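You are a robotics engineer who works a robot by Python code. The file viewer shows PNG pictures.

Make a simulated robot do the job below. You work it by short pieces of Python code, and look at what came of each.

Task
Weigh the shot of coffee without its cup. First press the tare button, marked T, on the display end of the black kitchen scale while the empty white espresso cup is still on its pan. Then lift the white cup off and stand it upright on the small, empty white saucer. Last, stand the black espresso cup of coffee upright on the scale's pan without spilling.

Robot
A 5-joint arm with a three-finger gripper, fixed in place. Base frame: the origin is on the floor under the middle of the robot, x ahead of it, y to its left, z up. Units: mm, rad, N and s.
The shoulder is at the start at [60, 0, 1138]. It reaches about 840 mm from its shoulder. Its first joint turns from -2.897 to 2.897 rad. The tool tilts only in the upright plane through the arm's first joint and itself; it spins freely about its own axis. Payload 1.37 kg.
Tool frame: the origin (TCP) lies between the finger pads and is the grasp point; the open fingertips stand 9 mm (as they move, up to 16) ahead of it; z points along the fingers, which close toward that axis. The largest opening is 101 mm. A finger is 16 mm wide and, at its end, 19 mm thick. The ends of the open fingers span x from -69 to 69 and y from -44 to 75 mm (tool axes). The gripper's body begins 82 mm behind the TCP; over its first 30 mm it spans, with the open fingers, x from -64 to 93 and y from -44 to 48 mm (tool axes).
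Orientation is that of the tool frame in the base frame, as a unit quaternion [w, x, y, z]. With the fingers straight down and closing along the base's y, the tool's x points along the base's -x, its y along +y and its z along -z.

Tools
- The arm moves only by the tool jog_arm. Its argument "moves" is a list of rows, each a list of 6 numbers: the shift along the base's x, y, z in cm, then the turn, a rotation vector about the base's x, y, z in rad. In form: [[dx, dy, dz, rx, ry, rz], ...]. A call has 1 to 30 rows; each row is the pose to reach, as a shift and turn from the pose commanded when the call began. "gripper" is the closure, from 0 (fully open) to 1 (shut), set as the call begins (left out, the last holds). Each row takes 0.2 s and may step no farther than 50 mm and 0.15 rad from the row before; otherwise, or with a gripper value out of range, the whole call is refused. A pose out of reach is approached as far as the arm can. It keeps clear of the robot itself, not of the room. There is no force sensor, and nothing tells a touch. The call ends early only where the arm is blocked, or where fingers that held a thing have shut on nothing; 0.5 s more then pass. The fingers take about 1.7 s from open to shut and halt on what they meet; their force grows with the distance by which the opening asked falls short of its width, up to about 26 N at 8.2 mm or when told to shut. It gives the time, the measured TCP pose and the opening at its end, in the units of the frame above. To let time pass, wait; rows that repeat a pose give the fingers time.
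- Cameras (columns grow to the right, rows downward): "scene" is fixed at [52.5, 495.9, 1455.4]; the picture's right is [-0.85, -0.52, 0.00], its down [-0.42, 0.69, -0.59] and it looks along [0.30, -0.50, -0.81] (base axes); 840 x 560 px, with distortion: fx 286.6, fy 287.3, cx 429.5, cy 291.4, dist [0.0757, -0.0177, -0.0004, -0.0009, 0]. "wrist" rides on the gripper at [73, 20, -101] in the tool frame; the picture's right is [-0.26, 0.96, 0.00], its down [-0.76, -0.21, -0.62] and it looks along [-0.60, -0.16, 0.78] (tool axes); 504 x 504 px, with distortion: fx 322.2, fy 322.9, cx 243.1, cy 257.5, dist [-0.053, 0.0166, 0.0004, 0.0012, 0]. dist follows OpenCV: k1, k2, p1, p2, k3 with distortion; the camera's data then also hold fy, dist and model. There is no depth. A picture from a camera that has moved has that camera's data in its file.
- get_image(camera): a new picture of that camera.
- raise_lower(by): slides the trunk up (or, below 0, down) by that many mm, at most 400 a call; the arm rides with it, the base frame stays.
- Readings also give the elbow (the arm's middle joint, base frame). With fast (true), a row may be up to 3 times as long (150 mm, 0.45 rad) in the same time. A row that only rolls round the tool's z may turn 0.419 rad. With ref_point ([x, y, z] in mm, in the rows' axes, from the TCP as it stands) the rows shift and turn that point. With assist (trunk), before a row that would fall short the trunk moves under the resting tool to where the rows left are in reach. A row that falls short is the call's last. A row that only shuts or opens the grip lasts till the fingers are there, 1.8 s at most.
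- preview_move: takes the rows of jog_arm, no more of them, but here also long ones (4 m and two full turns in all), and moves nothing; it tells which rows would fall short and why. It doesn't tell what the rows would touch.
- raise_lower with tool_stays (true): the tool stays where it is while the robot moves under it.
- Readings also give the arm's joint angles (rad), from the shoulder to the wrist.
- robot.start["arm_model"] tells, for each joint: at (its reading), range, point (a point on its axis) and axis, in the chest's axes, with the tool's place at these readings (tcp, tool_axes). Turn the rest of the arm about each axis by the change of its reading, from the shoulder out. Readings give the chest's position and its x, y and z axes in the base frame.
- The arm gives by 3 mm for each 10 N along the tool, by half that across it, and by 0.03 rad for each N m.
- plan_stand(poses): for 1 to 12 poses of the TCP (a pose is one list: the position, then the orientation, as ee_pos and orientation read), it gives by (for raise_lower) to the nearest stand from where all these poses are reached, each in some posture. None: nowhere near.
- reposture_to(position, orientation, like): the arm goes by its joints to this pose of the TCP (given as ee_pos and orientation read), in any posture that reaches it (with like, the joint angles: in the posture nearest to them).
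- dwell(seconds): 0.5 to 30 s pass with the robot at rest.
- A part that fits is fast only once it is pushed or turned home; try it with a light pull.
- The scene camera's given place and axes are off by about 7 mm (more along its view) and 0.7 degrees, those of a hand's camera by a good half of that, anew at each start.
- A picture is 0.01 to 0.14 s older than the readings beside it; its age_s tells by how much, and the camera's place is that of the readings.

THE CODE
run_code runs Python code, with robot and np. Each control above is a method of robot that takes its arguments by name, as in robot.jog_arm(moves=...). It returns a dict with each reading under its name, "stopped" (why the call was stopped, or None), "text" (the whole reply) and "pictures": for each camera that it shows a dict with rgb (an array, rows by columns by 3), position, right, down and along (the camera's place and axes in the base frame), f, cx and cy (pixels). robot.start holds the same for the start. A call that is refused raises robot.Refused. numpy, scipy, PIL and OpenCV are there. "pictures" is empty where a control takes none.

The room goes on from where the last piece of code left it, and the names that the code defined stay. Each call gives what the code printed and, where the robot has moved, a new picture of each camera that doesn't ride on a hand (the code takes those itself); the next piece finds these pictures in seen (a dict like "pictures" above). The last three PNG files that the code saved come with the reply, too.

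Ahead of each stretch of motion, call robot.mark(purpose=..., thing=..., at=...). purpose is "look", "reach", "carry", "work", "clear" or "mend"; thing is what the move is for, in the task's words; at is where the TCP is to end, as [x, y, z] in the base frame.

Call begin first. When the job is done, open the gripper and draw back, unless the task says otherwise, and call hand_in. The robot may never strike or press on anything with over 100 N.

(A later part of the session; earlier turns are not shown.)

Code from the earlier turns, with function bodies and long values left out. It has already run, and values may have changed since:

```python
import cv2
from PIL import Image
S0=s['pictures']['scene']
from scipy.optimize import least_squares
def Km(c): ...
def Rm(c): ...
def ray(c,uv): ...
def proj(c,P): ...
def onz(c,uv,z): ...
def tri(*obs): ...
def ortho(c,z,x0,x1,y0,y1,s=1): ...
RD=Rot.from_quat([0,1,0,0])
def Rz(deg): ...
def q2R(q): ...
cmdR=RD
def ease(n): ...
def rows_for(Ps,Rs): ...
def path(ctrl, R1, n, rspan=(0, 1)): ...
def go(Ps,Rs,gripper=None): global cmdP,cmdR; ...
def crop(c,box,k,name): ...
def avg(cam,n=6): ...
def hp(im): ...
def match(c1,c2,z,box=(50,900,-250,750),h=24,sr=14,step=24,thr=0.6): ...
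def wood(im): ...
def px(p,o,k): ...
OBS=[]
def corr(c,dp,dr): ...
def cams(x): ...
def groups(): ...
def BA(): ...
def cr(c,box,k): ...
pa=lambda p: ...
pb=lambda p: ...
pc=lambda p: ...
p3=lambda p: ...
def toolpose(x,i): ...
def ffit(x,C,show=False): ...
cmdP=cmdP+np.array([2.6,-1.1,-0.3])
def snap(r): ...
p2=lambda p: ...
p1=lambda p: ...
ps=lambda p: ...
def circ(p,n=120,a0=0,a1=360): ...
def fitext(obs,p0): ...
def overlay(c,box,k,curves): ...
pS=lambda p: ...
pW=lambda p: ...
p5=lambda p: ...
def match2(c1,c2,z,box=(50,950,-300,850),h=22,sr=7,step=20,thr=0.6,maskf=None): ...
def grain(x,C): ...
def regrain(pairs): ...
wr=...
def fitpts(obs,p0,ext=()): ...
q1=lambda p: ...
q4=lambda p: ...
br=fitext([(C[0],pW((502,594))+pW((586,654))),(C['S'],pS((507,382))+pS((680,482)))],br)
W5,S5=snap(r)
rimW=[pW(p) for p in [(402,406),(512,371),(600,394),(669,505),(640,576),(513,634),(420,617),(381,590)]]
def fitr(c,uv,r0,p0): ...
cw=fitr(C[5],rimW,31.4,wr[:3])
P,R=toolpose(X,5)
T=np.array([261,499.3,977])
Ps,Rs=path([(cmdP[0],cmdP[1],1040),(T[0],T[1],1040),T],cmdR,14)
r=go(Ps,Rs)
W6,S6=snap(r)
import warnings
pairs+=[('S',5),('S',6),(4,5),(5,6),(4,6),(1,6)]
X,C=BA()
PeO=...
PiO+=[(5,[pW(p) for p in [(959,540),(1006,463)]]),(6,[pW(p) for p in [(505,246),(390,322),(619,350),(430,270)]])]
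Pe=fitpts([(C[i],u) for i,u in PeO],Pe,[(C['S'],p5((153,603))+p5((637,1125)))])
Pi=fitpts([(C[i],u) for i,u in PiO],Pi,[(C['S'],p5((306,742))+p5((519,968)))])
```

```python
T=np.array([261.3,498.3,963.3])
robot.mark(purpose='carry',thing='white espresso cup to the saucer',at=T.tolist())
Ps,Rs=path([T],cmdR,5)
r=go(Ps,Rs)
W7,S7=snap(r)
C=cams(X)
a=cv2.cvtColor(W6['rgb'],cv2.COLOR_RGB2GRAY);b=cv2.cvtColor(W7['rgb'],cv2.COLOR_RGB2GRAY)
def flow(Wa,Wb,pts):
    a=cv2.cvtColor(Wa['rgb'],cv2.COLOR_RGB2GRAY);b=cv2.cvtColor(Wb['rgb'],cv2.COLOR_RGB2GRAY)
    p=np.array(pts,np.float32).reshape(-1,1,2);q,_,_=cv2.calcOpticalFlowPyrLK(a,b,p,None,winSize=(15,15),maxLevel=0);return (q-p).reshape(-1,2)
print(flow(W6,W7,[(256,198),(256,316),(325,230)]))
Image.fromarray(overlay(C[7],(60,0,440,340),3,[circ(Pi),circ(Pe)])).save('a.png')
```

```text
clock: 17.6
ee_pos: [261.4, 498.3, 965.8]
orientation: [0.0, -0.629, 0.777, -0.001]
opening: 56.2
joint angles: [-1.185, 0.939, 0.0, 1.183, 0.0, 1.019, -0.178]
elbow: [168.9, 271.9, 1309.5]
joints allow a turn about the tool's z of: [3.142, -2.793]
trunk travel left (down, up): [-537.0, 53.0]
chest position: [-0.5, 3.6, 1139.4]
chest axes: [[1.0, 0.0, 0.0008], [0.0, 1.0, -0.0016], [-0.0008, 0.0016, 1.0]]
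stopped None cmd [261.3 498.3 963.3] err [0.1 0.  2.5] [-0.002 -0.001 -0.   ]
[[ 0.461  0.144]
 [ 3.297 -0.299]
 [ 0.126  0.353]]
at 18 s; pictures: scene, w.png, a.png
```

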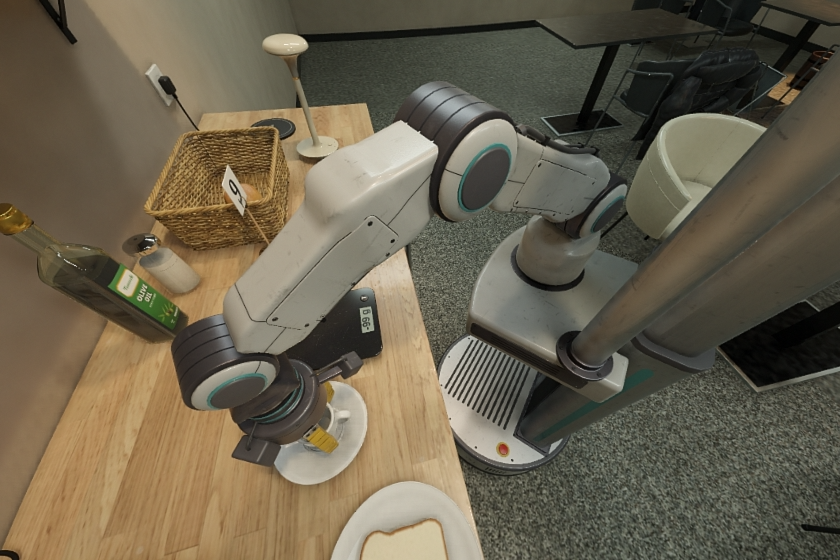

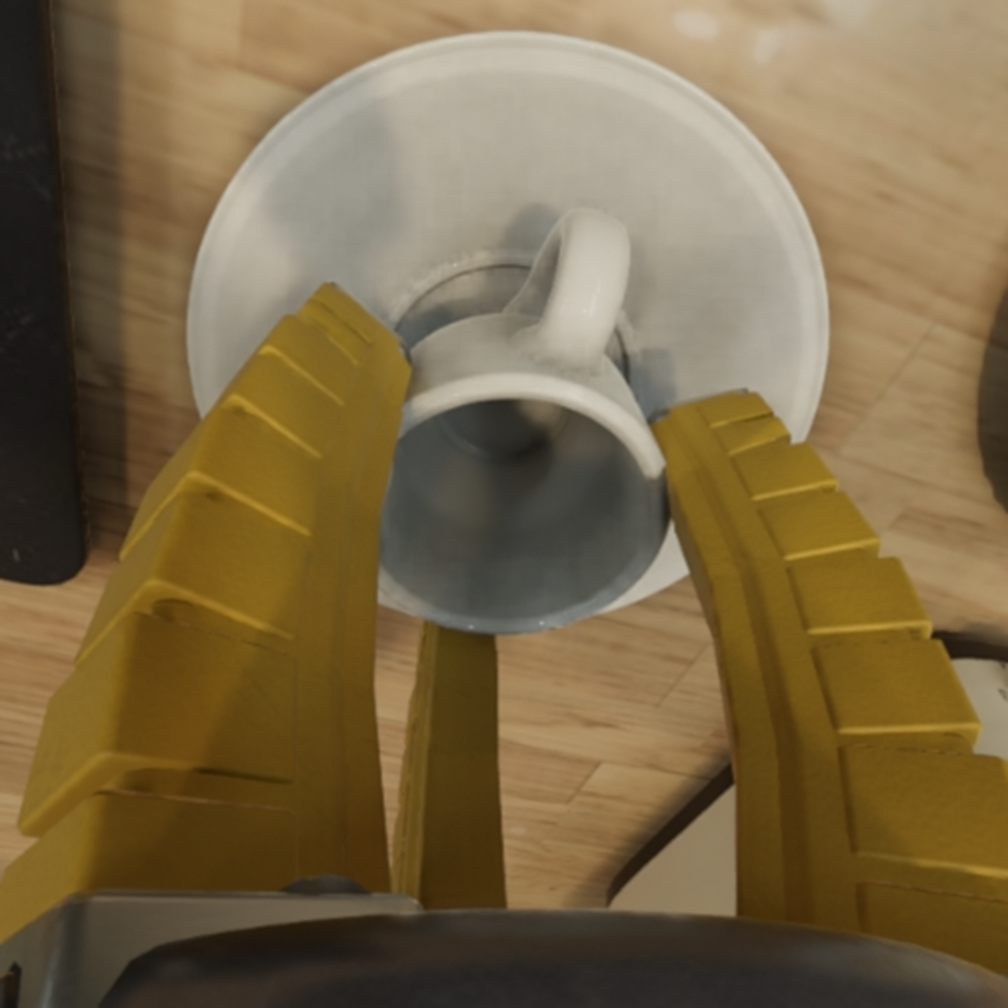

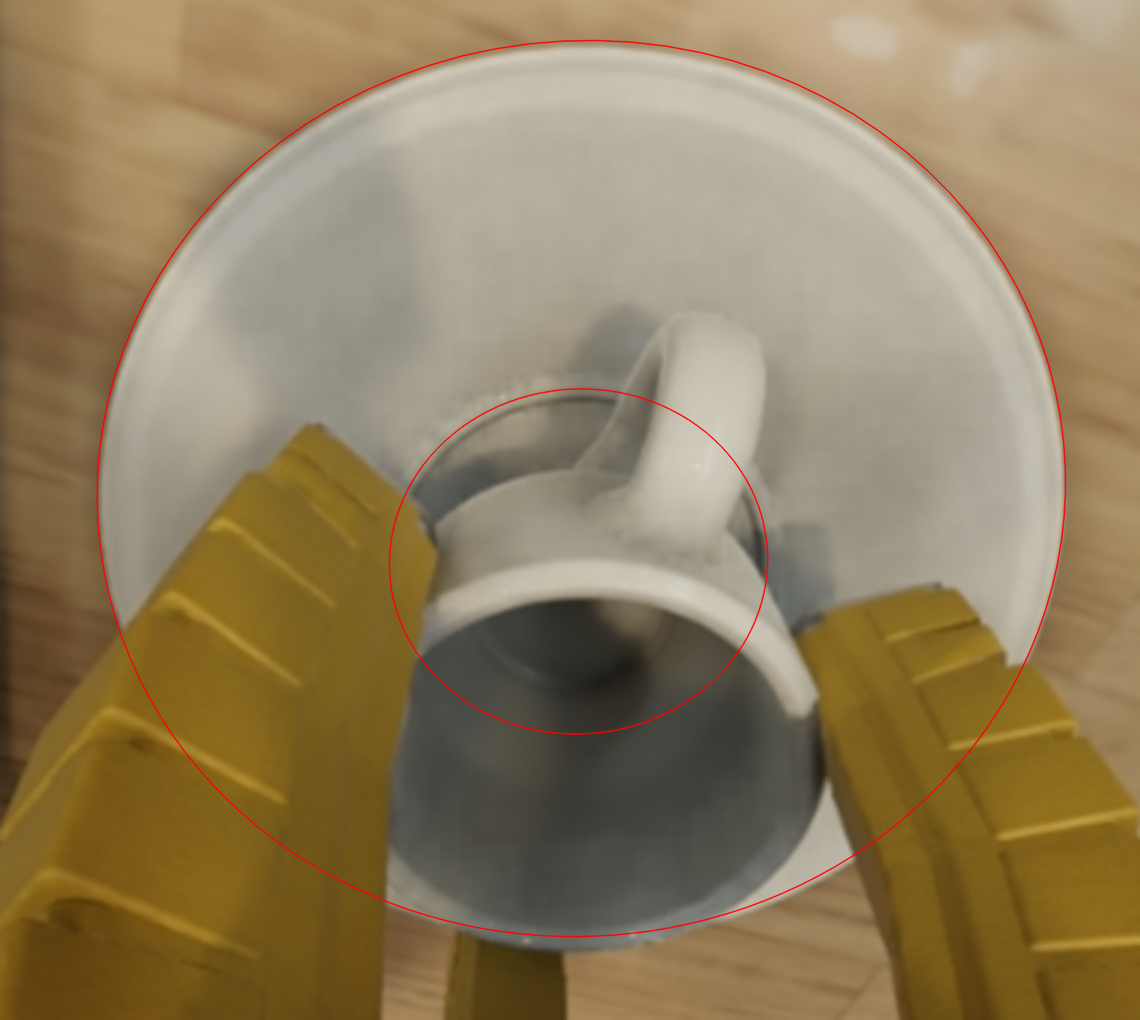

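```python
robot.mark(purpose='clear',thing='white espresso cup',at=cmdP.round(1).tolist())
r=go([cmdP],[cmdR],gripper=0.1)
Wt=avg('wrist',2);Image.fromarray(Wt['rgb']).resize((1008,1008),Image.LANCZOS).save('w.png')
br=fitext([(C[0],pW((502,594))+pW((586,654))),(C['S'],pS((507,382))+pS((680,482)))],br)
h=tri((C[0],px((392,622),(240,265),10)),(C['S'],px((165,280),(325,145),10)));print(h,np.degrees(np.arctan2(*(h[0][:2]-br[:2])[::-1])))
lf=tri((C['S'],(316.5,144.5)),(C[0],(249,387)))[0];print('lamp',lf,[(z,proj(C['S'],(lf[0],lf[1],z))) for z in (1150,1200,1230,1260)])
print('basket rim',[onz(C['S'],[(272,200),(278,128)],z) for z in (1020,1060)])
print('stand',onz(C['S'],(274,252),915),[onz(C['S'],[(243,215),(228,166)],z) for z in (1100,1150)])
```

```text
clock: 18.8
ee_pos: [261.2, 498.3, 962.1]
orientation: [0.0, -0.629, 0.777, 0.0]
opening: 88.6
joint angles: [-1.185, 0.942, 0.0, 1.189, 0.0, 1.011, -0.178]
elbow: [167.9, 271.4, 1308.0]
joints allow a turn about the tool's z of: [3.142, -2.793]
trunk travel left (down, up): [-537.0, 53.0]
chest position: [-0.7, 3.2, 1139.1]
chest axes: [[1.0, 0.0, 0.0005], [0.0, 1.0, -0.0021], [-0.0005, 0.0021, 1.0]]
stopped None cmd [261.3 498.3 963.3] err [-0.1  0.  -1.2] [ 0.  0. -0.]
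[648.575 -52.6   968.364  30.817] [-0.39  0.43  0.35 -0.62 -0.12  0.02 -0.07 -0.2 ]
(array([699.678, -51.131, 954.567]), [0.3340387029879418, 0.3340387029878652]) 1.6463781417268304
lamp [ 900.18  -151.624  934.225] [(1150, array([290.547,  63.861])), (1200, array([282.6  ,  39.302])), (1230, array([277.397,  23.196])), (1260, array([271.838,   5.953]))]
basket rim [array([[ 669.576,  194.426, 1020.   ],
       [ 918.475,  -50.199, 1020.   ]]), array([[ 612.471,  222.518, 1060.   ],
       [ 838.192,    0.673, 1060.   ]])]
stand [653.792 260.71  915.   ] [array([[ 562.982,  307.867, 1100.   ],
       [ 714.94 ,  221.627, 1100.   ]]), array([[ 490.51 ,  334.792, 1150.   ],
       [ 620.732,  260.888, 1150.   ]])]
at 19 s; pictures: scene, w.png
```

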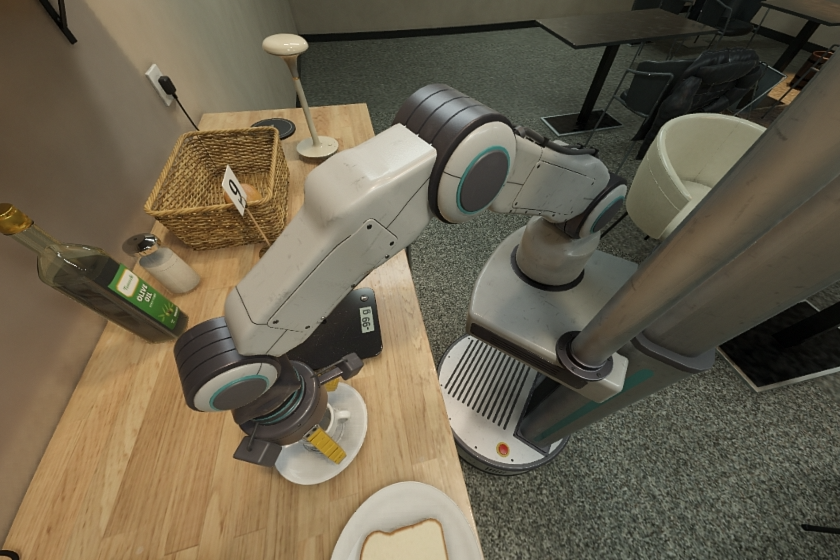

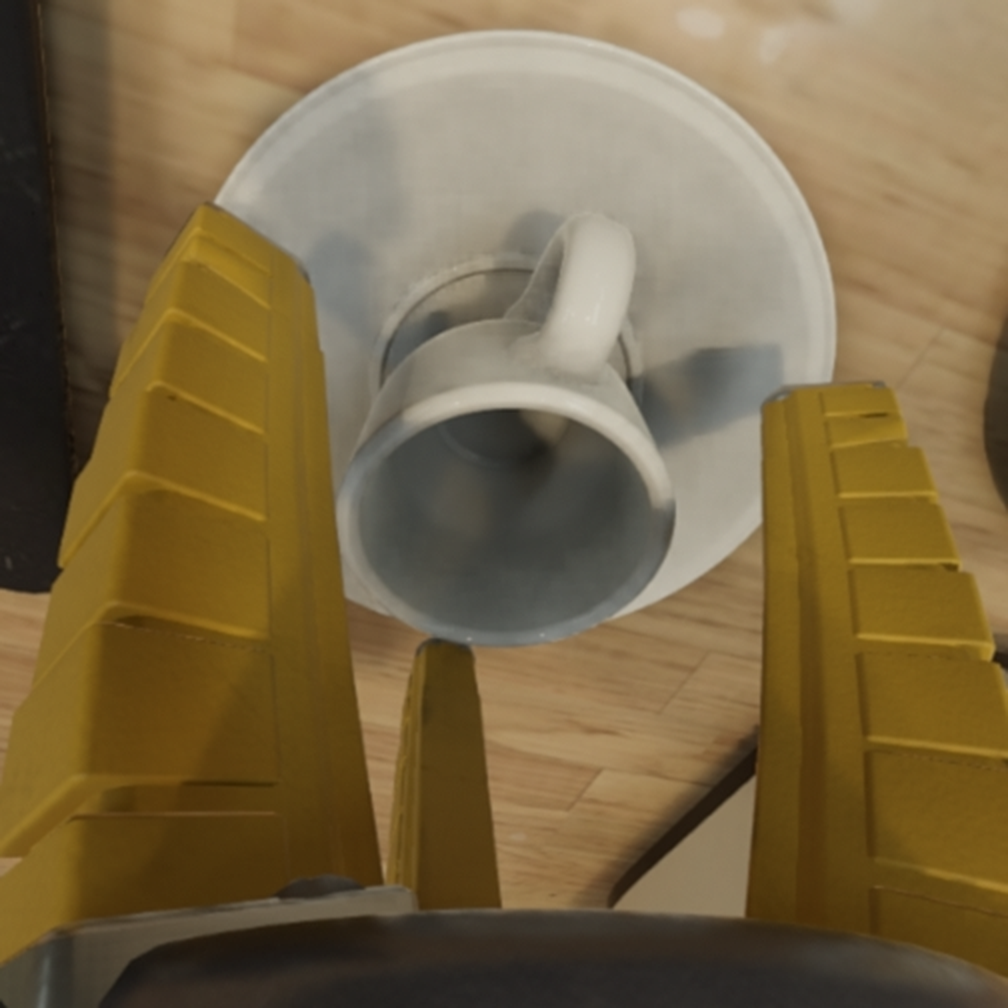

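```python
T=np.array([br[0],br[1],1002])
Ps,Rs=path([(cmdP[0],cmdP[1],1040),(cmdP[0],cmdP[1],1060),(400,200,1040),(T[0],T[1],1065),T],Rz(92)*RD,27)
print(np.array(Ps[:8]),np.linalg.norm(np.diff(Ps,axis=0),axis=1).max())
pv=robot.preview_move(moves=rows_for(Ps,Rs))['text'];print(pv)
assert 'every row' in pv and all(np.hypot(*(p-cmdP)[:2])<6 for p in Ps[:8] if p[2]<1000)
robot.mark(purpose='reach',thing='black espresso cup of coffee',at=T.round(1).tolist())
r=go(Ps,Rs)
W8,S8=snap(r)
crop(S8,(235,270,405,500),5,'b.png')
```

```text
[[ 261.3    498.299  965.776]
 [ 261.326  498.244  973.17 ]
 [ 261.639  497.593  985.357]
 [ 263.537  493.756 1001.593]
 [ 269.859  481.495 1017.484]
 [ 280.737  461.294 1028.232]
 [ 294.61   436.528 1035.075]
 [ 310.818  408.598 1039.641]] 42.58236973584996
every row is in reach
clock: 25.5
ee_pos: [648.6, -53.3, 1001.6]
orientation: [0.002, 0.72, -0.694, -0.001]
opening: 88.6
joint angles: [0.091, 1.173, 0.0, 0.532, 0.0, 1.44, -1.698]
elbow: [381.5, -30.0, 1240.1]
joints allow a turn about the tool's z of: [4.712, -1.222]
trunk travel left (down, up): [-537.0, 53.0]
chest position: [0.5, 0.7, 1138.1]
chest axes: [[1.0, 0.0, -0.0006], [0.0, 1.0, -0.0006], [0.0006, 0.0006, 1.0]]
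stopped None cmd [ 648.575  -52.6   1002.   ] err [ 0.025 -0.7   -0.4  ] [-0.001  0.004  0.002]
at 26 s; pictures: scene, w.png, b.png
```

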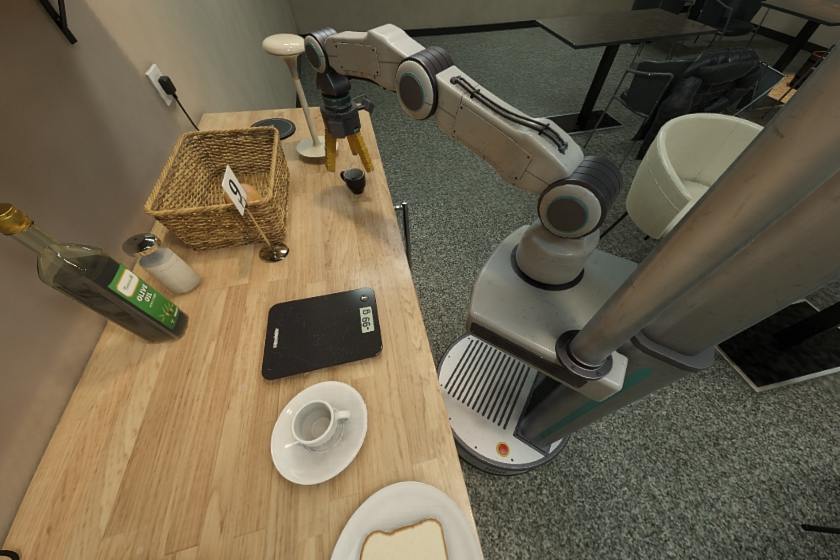

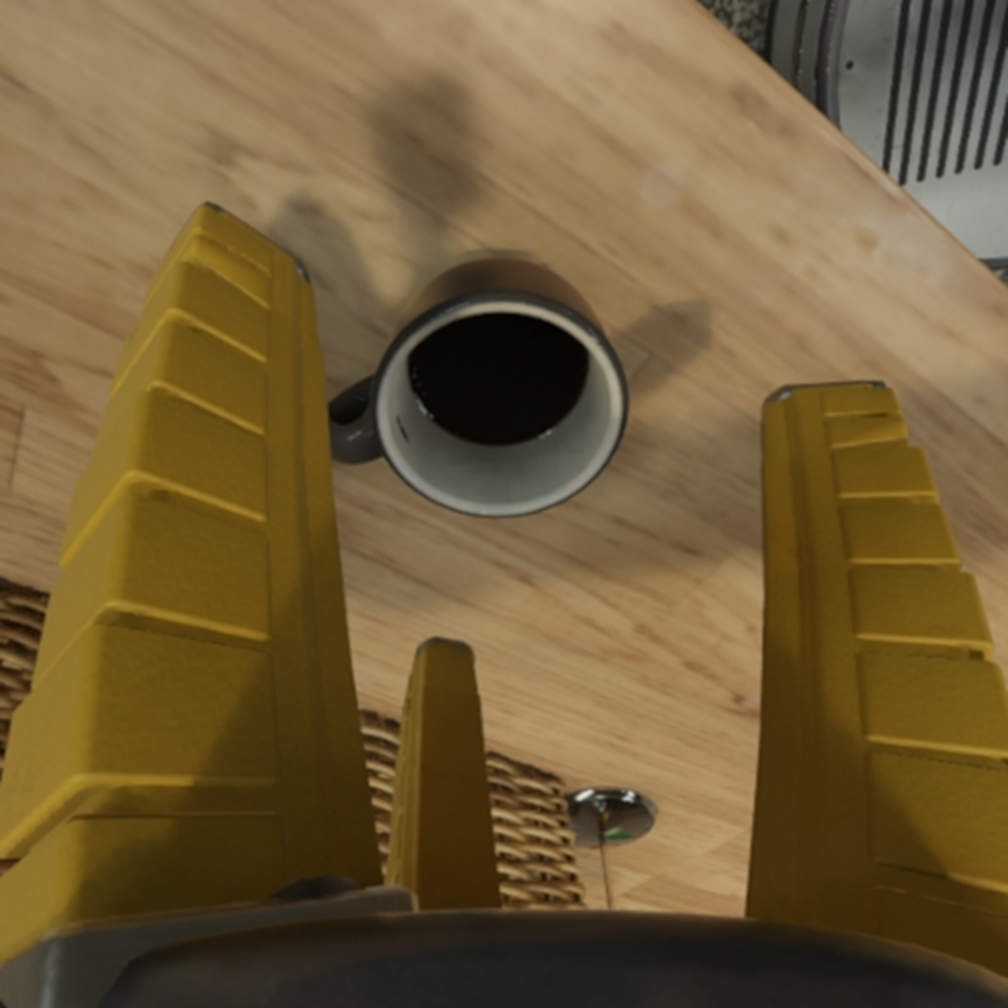

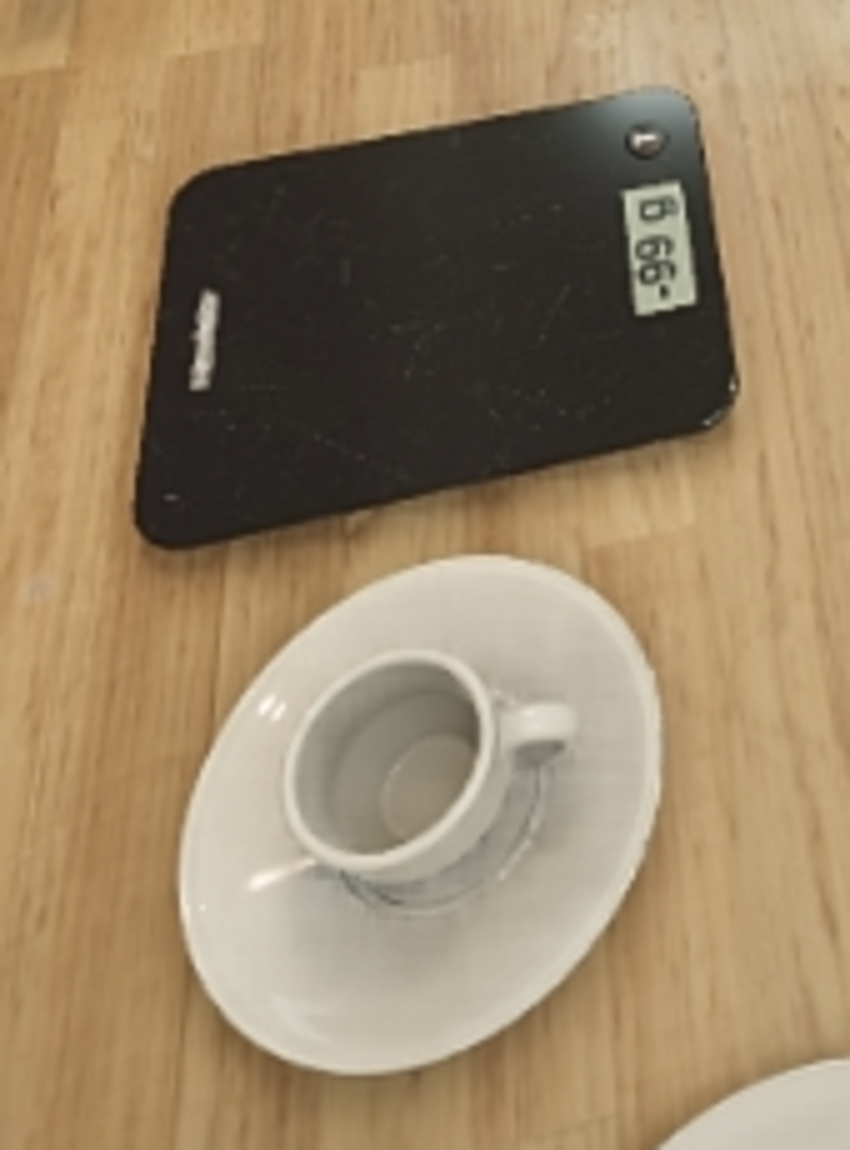

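```python
C=cams(X)
pairs+=[('S',8),(0,8)]
regrain(pairs);X,C=BA()
br=fitext([(C[0],pW((502,594))+pW((586,654))),(C['S'],pS((507,382))+pS((680,482))),(C[8],pW((371,290))+pW((630,518)))],br)
P,R=toolpose(X,8);print('offset',br[:3]-P,P)
o=ortho(dict(C['S'],rgb=S8['rgb']),X[13],240,540,210,510,3);Image.fromarray(o).save('c.png')
m=(o.max(2)<85).astype(np.uint8);n,lab,st,_=cv2.connectedComponentsWithStats(m);k=1+st[1:,4].argmax()
rect=cv2.minAreaRect(np.argwhere(lab==k).astype(np.float32));print('scale centre',540-rect[0][0]/3,510-rect[0][1]/3,np.array(rect[1])/3,rect[2])
Image.fromarray(overlay(C[8],(160,110,330,275),6,[circ(br),circ([br[0],br[1],br[2]-28,25])])).save('a.png')
```

```text
S 0 126 across -0.00 0.17 along -0.18 0.62
S 1 90 across 0.02 0.12 along 0.08 0.36
S 2 2 across 0.06 0.15 along -0.22 0.70
S 4 56 across 0.01 0.07 along 0.04 0.26
0 1 3 across -0.04 0.17 along -0.66 0.21
1 4 67 across 0.00 0.14 along -0.14 0.79
S 5 25 across -0.04 0.08 along 0.14 0.32
S 6 1 across -0.09 0.00 along 1.73 0.00
4 5 25 across -0.03 0.08 along 0.05 0.21
S 8 35 across 1.05 0.33 along -0.31 0.93
0 8 7 across 0.89 0.06 along 0.22 0.15
scene [ 4.006  0.232 -5.878] [-0.538  0.056  0.285] wrist [ 2.186 -3.719 -1.145] [0.245 0.042 0.046] planes [911.512 929.878 932.992] [1.055 1.065 1.148] rms 0.21531573036196922
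[649.744 -52.982 967.381  30.972] [-0.65  0.37  0.17 -0.62 -0.21  0.11 -0.08 -0.07  0.16 -0.09 -0.18  0.26]
offset [  1.396   0.523 -34.056] [ 648.348  -53.504 1001.437]
scale centre 387.73836263020837 361.44636027018225 [218.685 170.882] 44.85639953613281
at 26 s; pictures: c.png, a.png
```

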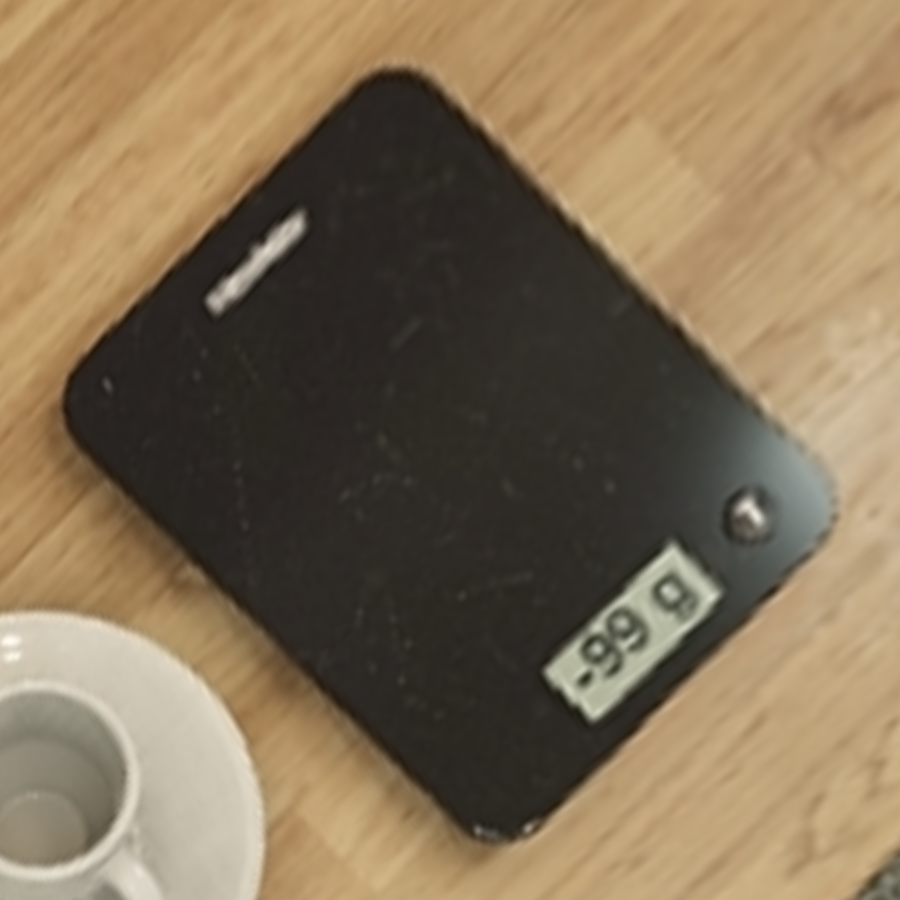

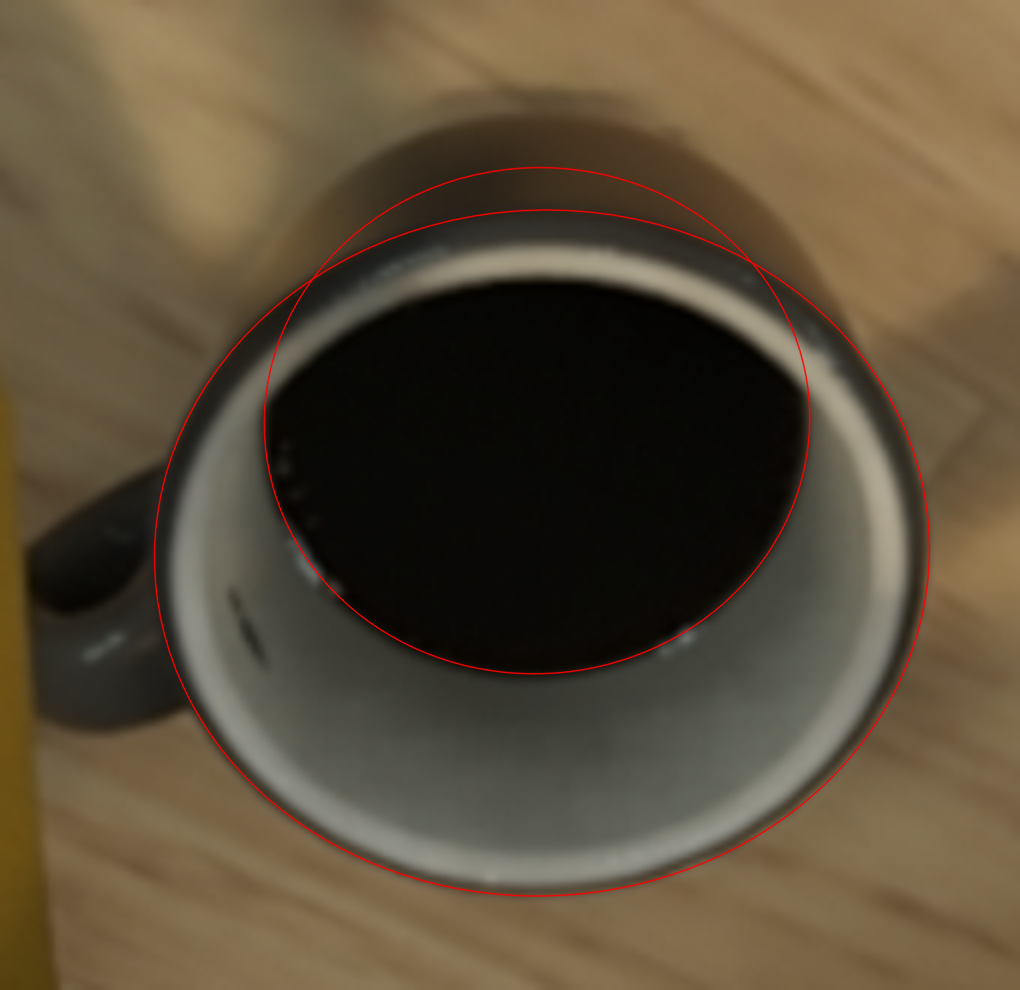

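```python
T=np.array([cmdP[0]+1.4,cmdP[1]+0.3,960.5])
robot.mark(purpose='reach',thing='black espresso cup of coffee',at=T.round(1).tolist())
Ps,Rs=path([T],cmdR,5)
r=go(Ps,Rs,gripper=0.22)
r=go([T],[cmdR],gripper=0.53)
W9,S9=snap(r)
crop(S9,(300,110,410,220),8,'b.png')
```

```text
clock: 26.9
ee_pos: [648.6, -52.1, 958.7]
orientation: [0.002, 0.72, -0.694, -0.001]
opening: 76.8
joint angles: [0.089, 1.206, 0.0, 0.618, 0.0, 1.321, -1.698]
elbow: [387.8, -29.1, 1226.1]
joints allow a turn about the tool's z of: [4.712, -1.222]
trunk travel left (down, up): [-537.0, 53.0]
chest position: [0.5, 0.7, 1138.1]
chest axes: [[1.0, 0.0, -0.0006], [0.0, 1.0, -0.0006], [0.0006, 0.0006, 1.0]]
stopped None cmd [649.975 -52.3   960.5  ] err [-1.375  0.2   -1.8  ] [-0.001  0.004  0.002]
clock: 27.9
ee_pos: [650.4, -52.0, 958.8]
orientation: [0.002, 0.72, -0.694, -0.001]
opening: 56.5
joint angles: [0.089, 1.21, 0.0, 0.607, 0.0, 1.328, -1.696]
elbow: [385.9, -30.7, 1224.2]
joints allow a turn about the tool's z of: [4.712, -1.222]
trunk travel left (down, up): [-537.0, 53.0]
chest position: [0.4, 0.7, 1138.1]
chest axes: [[1.0, 0.0, -0.0006], [0.0, 1.0, -0.0005], [0.0006, 0.0005, 1.0]]
stopped None cmd [649.975 -52.3   960.5  ] err [ 0.425  0.3   -1.7  ] [-0.001  0.004  0.002]
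at 28 s; pictures: scene, w.png, b.png
```

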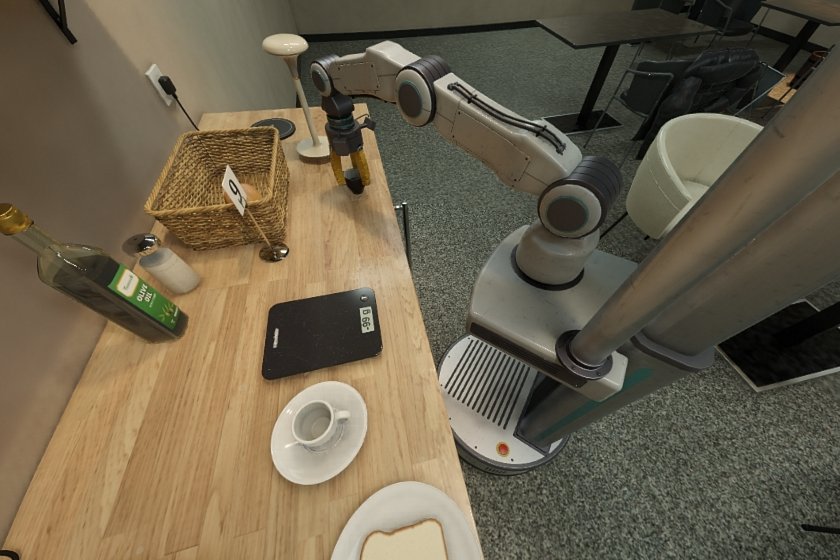

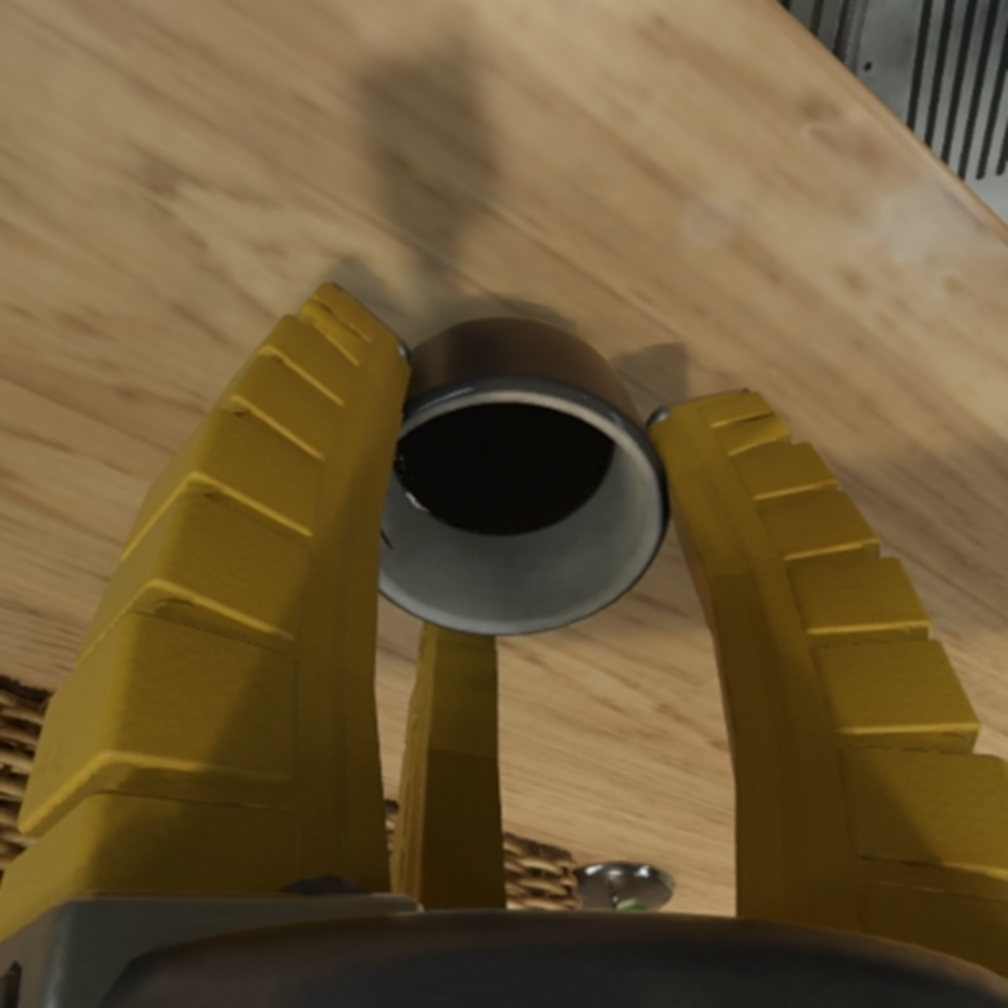

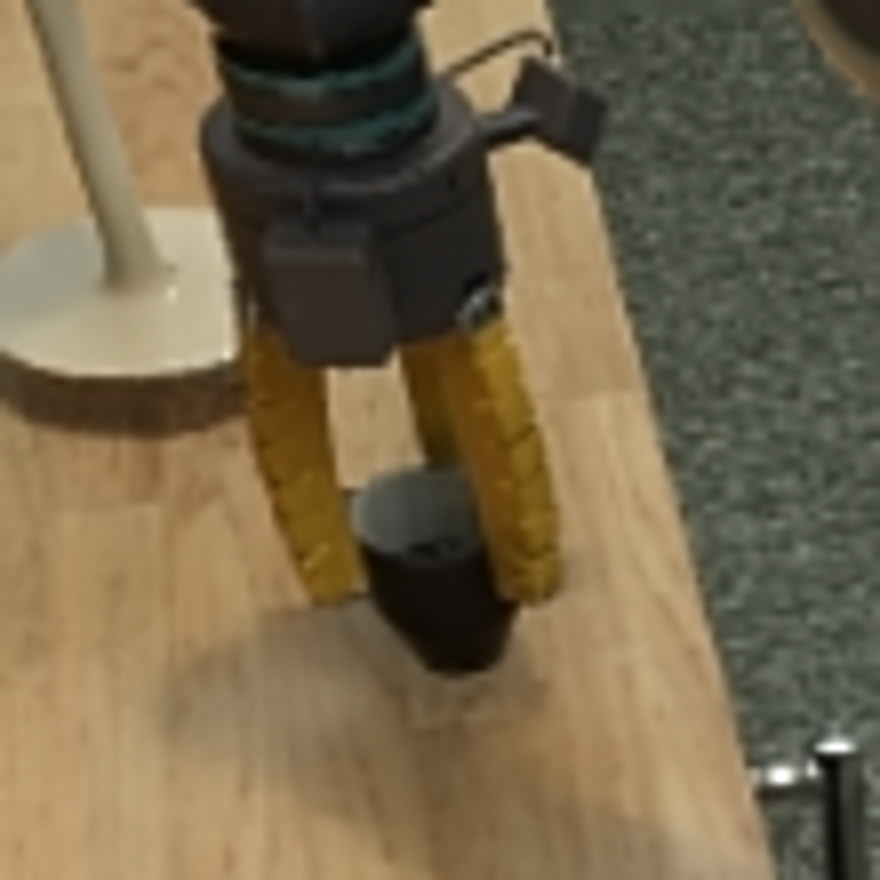

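```python
T=np.array([398.5,372,977.0])
Ps,Rs=path([(cmdP[0],cmdP[1],1005),(cmdP[0],cmdP[1],1020),(T[0],T[1],1030),(T[0],T[1],1020),T],cmdR,30)
print(np.array(Ps[:6]),np.array(Ps[-8:]),np.linalg.norm(np.diff(Ps,2,axis=0),axis=1).max()/0.04)
pv=robot.preview_move(moves=rows_for(Ps,Rs))['text'];print(pv);assert 'every row' in pv
robot.mark(purpose='carry',thing="black espresso cup of coffee to the scale's pan",at=T.tolist())
r=go(Ps,Rs)
W10,S10=snap(r)
crop(S10,(255,250,405,400),7,'b.png')
```

```text
[[649.974 -52.298 961.965]
 [649.926 -52.217 966.342]
 [649.391 -51.314 973.495]
 [646.938 -47.174 982.189]
 [641.745 -38.413 989.68 ]
 [634.553 -26.279 995.412]] [[ 423.894  329.155 1011.973]
 [ 415.062  344.056 1008.8  ]
 [ 407.624  356.606 1004.427]
 [ 402.026  366.05   998.146]
 [ 399.182  370.849  989.959]
 [ 398.555  371.907  982.842]
 [ 398.501  371.999  978.465]
 [ 398.5    372.     977.   ]] 143.16664743503432
every row is in reach
clock: 34.3
ee_pos: [397.0, 373.4, 976.5]
orientation: [0.0, 0.72, -0.694, 0.0]
opening: 55.9
joint angles: [-0.833, 0.817, 0.0, 1.401, 0.0, 0.923, -0.775]
elbow: [243.7, 199.0, 1341.6]
joints allow a turn about the tool's z of: [3.665, -2.094]
trunk travel left (down, up): [-537.0, 53.0]
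chest position: [-1.1, 2.5, 1138.1]
chest axes: [[1.0, 0.0, 0.0002], [0.0, 1.0, -0.0018], [-0.0002, 0.0018, 1.0]]
stopped None cmd [398.5 372.  977. ] err [-1.5  1.4 -0.5] [-0.    -0.     0.002]
at 34 s; pictures: scene, w.png, b.png
```

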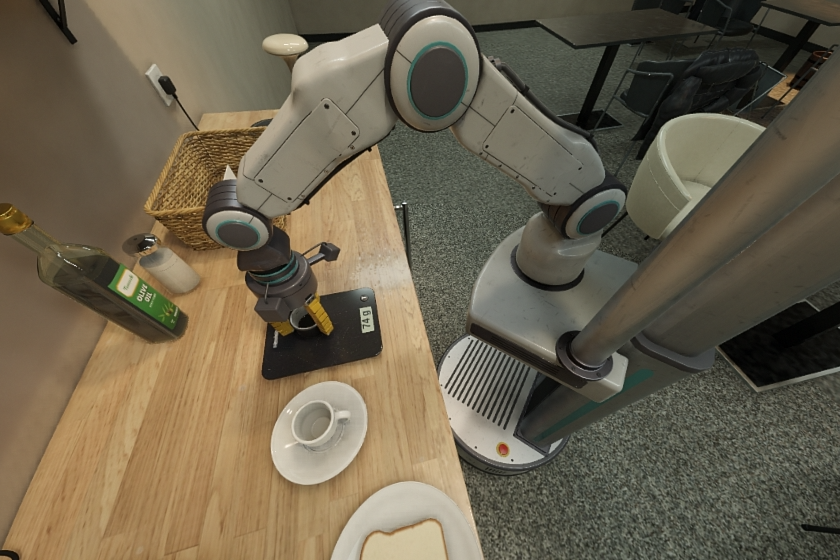

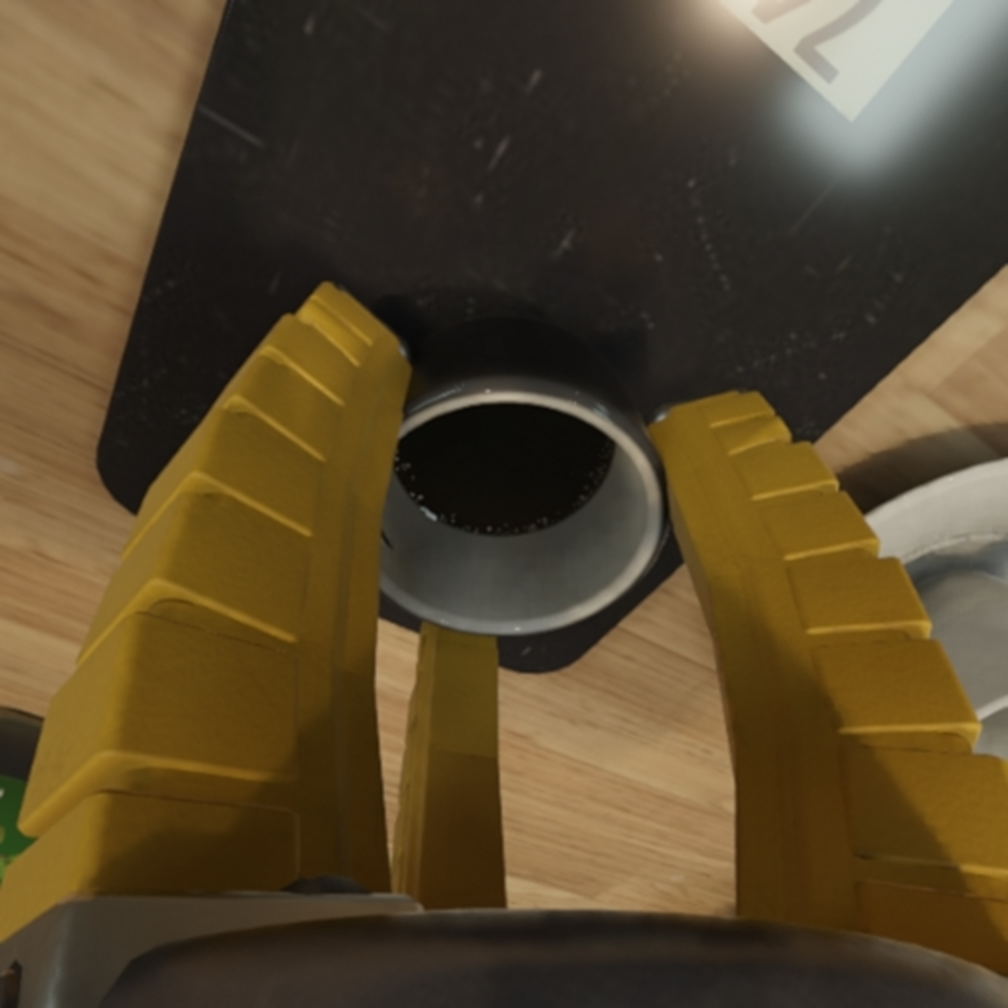

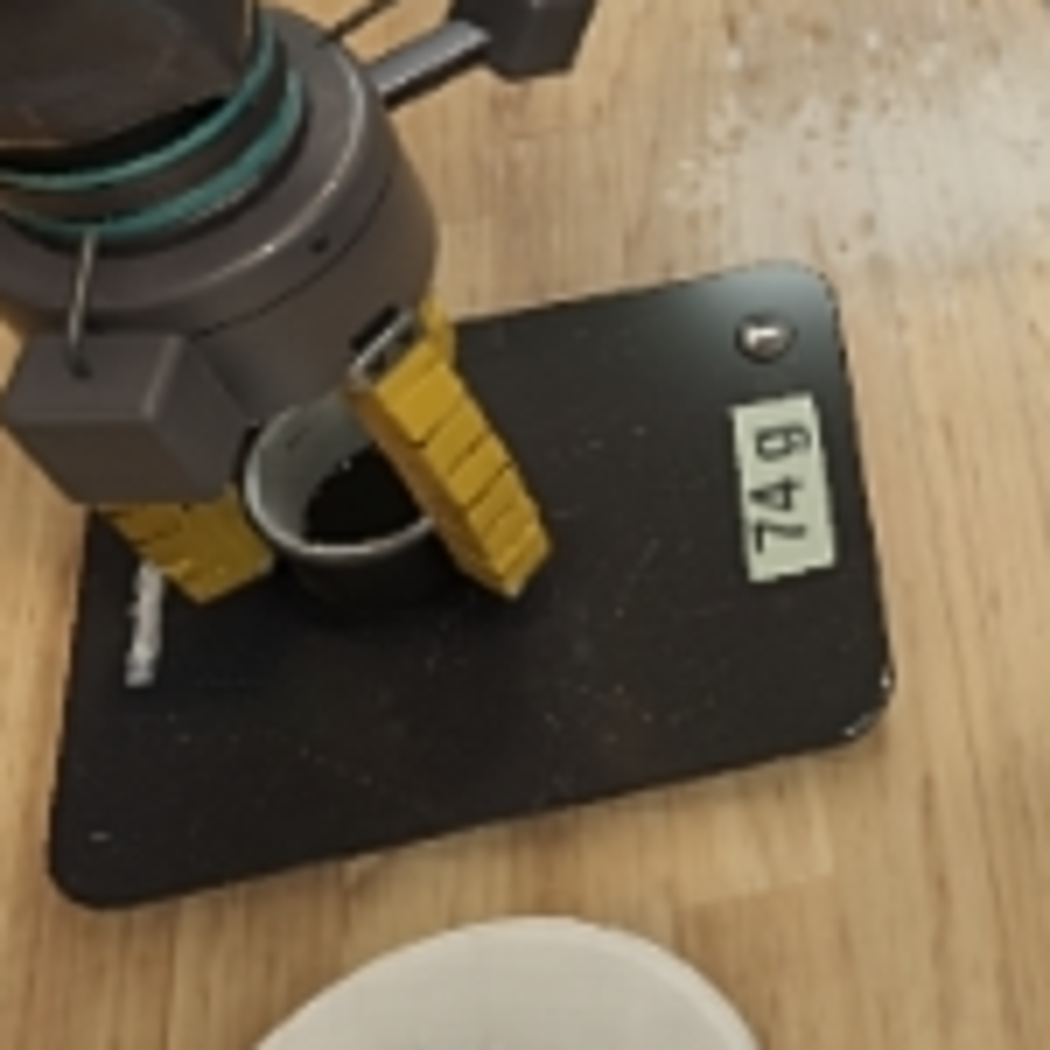

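```python
T=np.array([365,300,1110.])
robot.mark(purpose='clear',thing='black espresso cup of coffee',at=T.tolist())
r=go([cmdP],[cmdR],gripper=0.0)
assert r['opening']>90
Ps,Rs=path([(cmdP[0],cmdP[1],1040),(cmdP[0],cmdP[1],1085),T],cmdR,10)
r=go(Ps,Rs)
W11,S11=snap(r)
crop(S11,(235,270,405,500),5,'b.png')
d=np.abs(S11['rgb'].astype(int)-S0['rgb'].astype(int)).max(2);Image.fromarray(np.clip(d*4,0,255).astype(np.uint8)).save('c.png')
```

```text
clock: 36.0
ee_pos: [398.4, 372.0, 976.7]
orientation: [0.002, 0.72, -0.694, 0.0]
opening: 98.8
joint angles: [-0.833, 0.82, 0.0, 1.4, 0.0, 0.923, -0.775]
elbow: [239.9, 200.3, 1340.3]
joints allow a turn about the tool's z of: [3.665, -2.094]
trunk travel left (down, up): [-537.0, 53.0]
chest position: [-1.0, 2.5, 1138.1]
chest axes: [[1.0, 0.0, 0.0001], [0.0, 1.0, -0.0018], [-0.0001, 0.0018, 1.0]]
stopped None cmd [398.5 372.  977. ] err [-0.1  0.  -0.3] [-0.003  0.003  0.002]
clock: 38.4
ee_pos: [364.3, 299.1, 1109.7]
orientation: [0.0, 0.72, -0.694, 0.0]
opening: 98.8
joint angles: [-0.773, 0.436, 0.0, 1.59, 0.0, 1.117, -0.834]
elbow: [185.5, 120.6, 1428.7]
joints allow a turn about the tool's z of: [3.84, -2.094]
trunk travel left (down, up): [-537.0, 53.0]
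chest position: [-1.3, 2.2, 1138.1]
chest axes: [[1.0, 0.0, 0.0004], [0.0, 1.0, -0.0014], [-0.0004, 0.0014, 1.0]]
stopped None cmd [ 365.  300. 1110.] err [-0.7 -0.9 -0.3] [-0.    -0.     0.002]
at 38 s; pictures: scene, w.png, b.png, c.png
```

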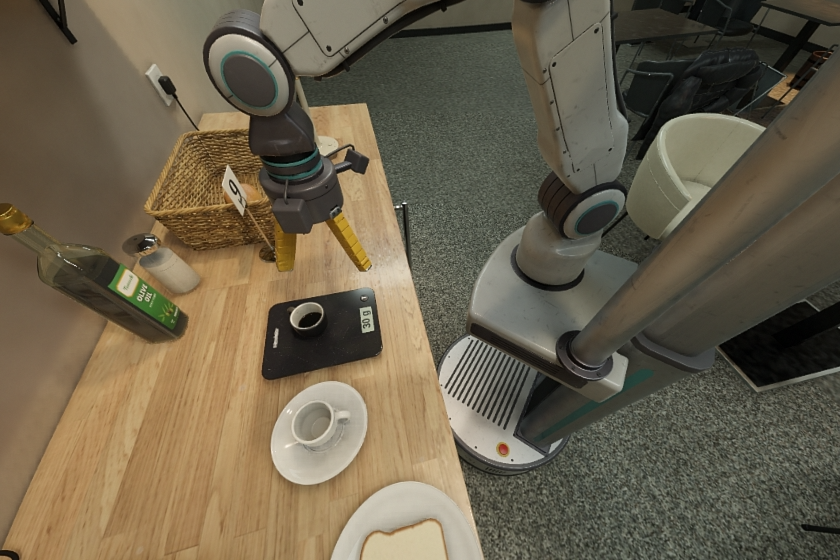

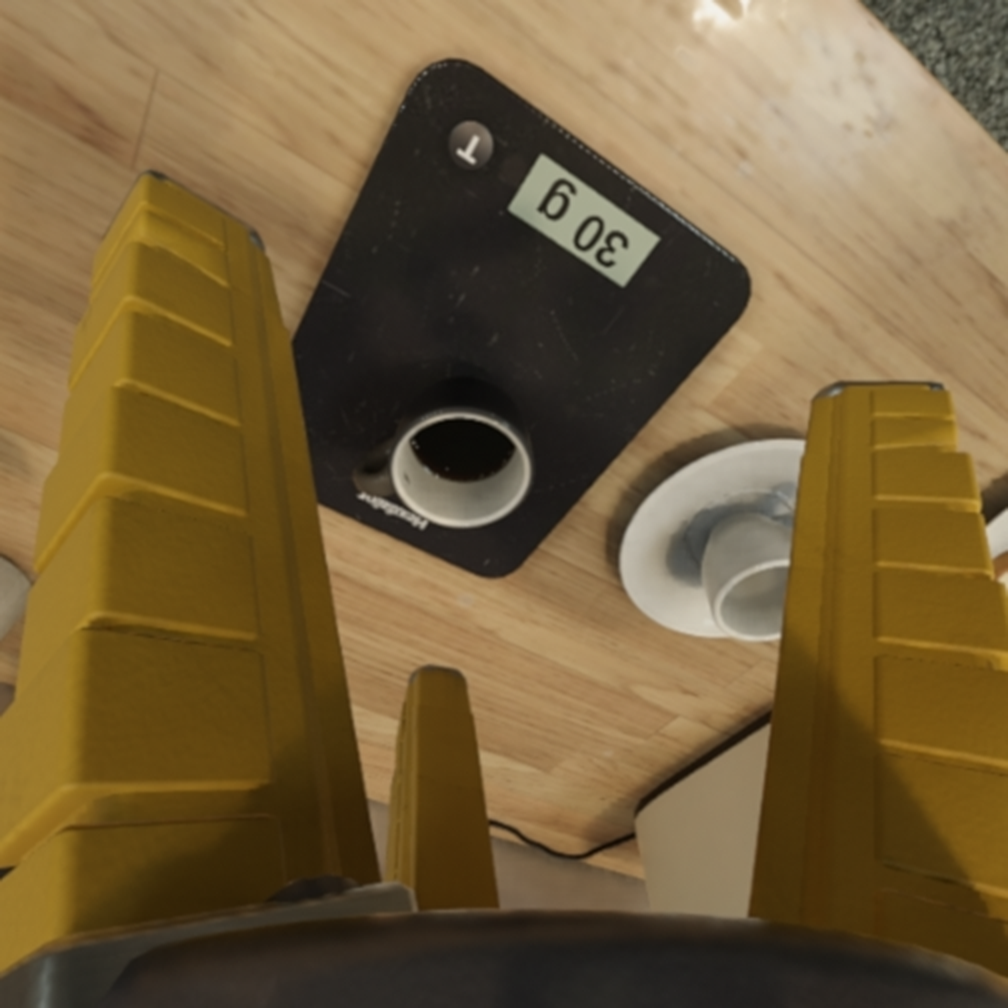

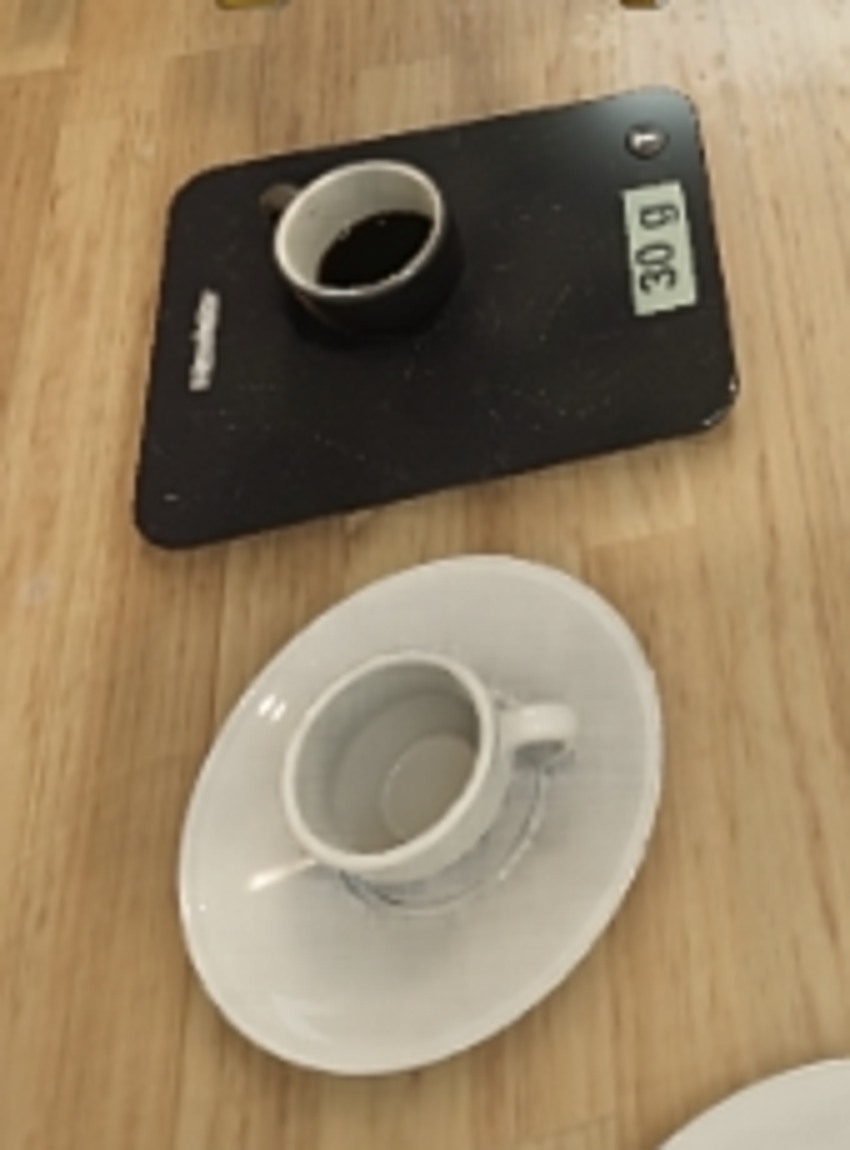

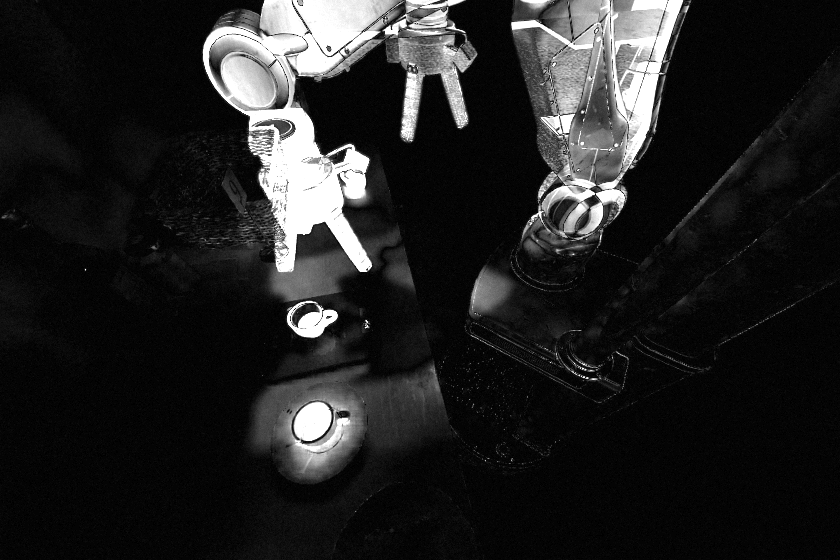

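Request:
hand_in()

```text
Handed in.
```

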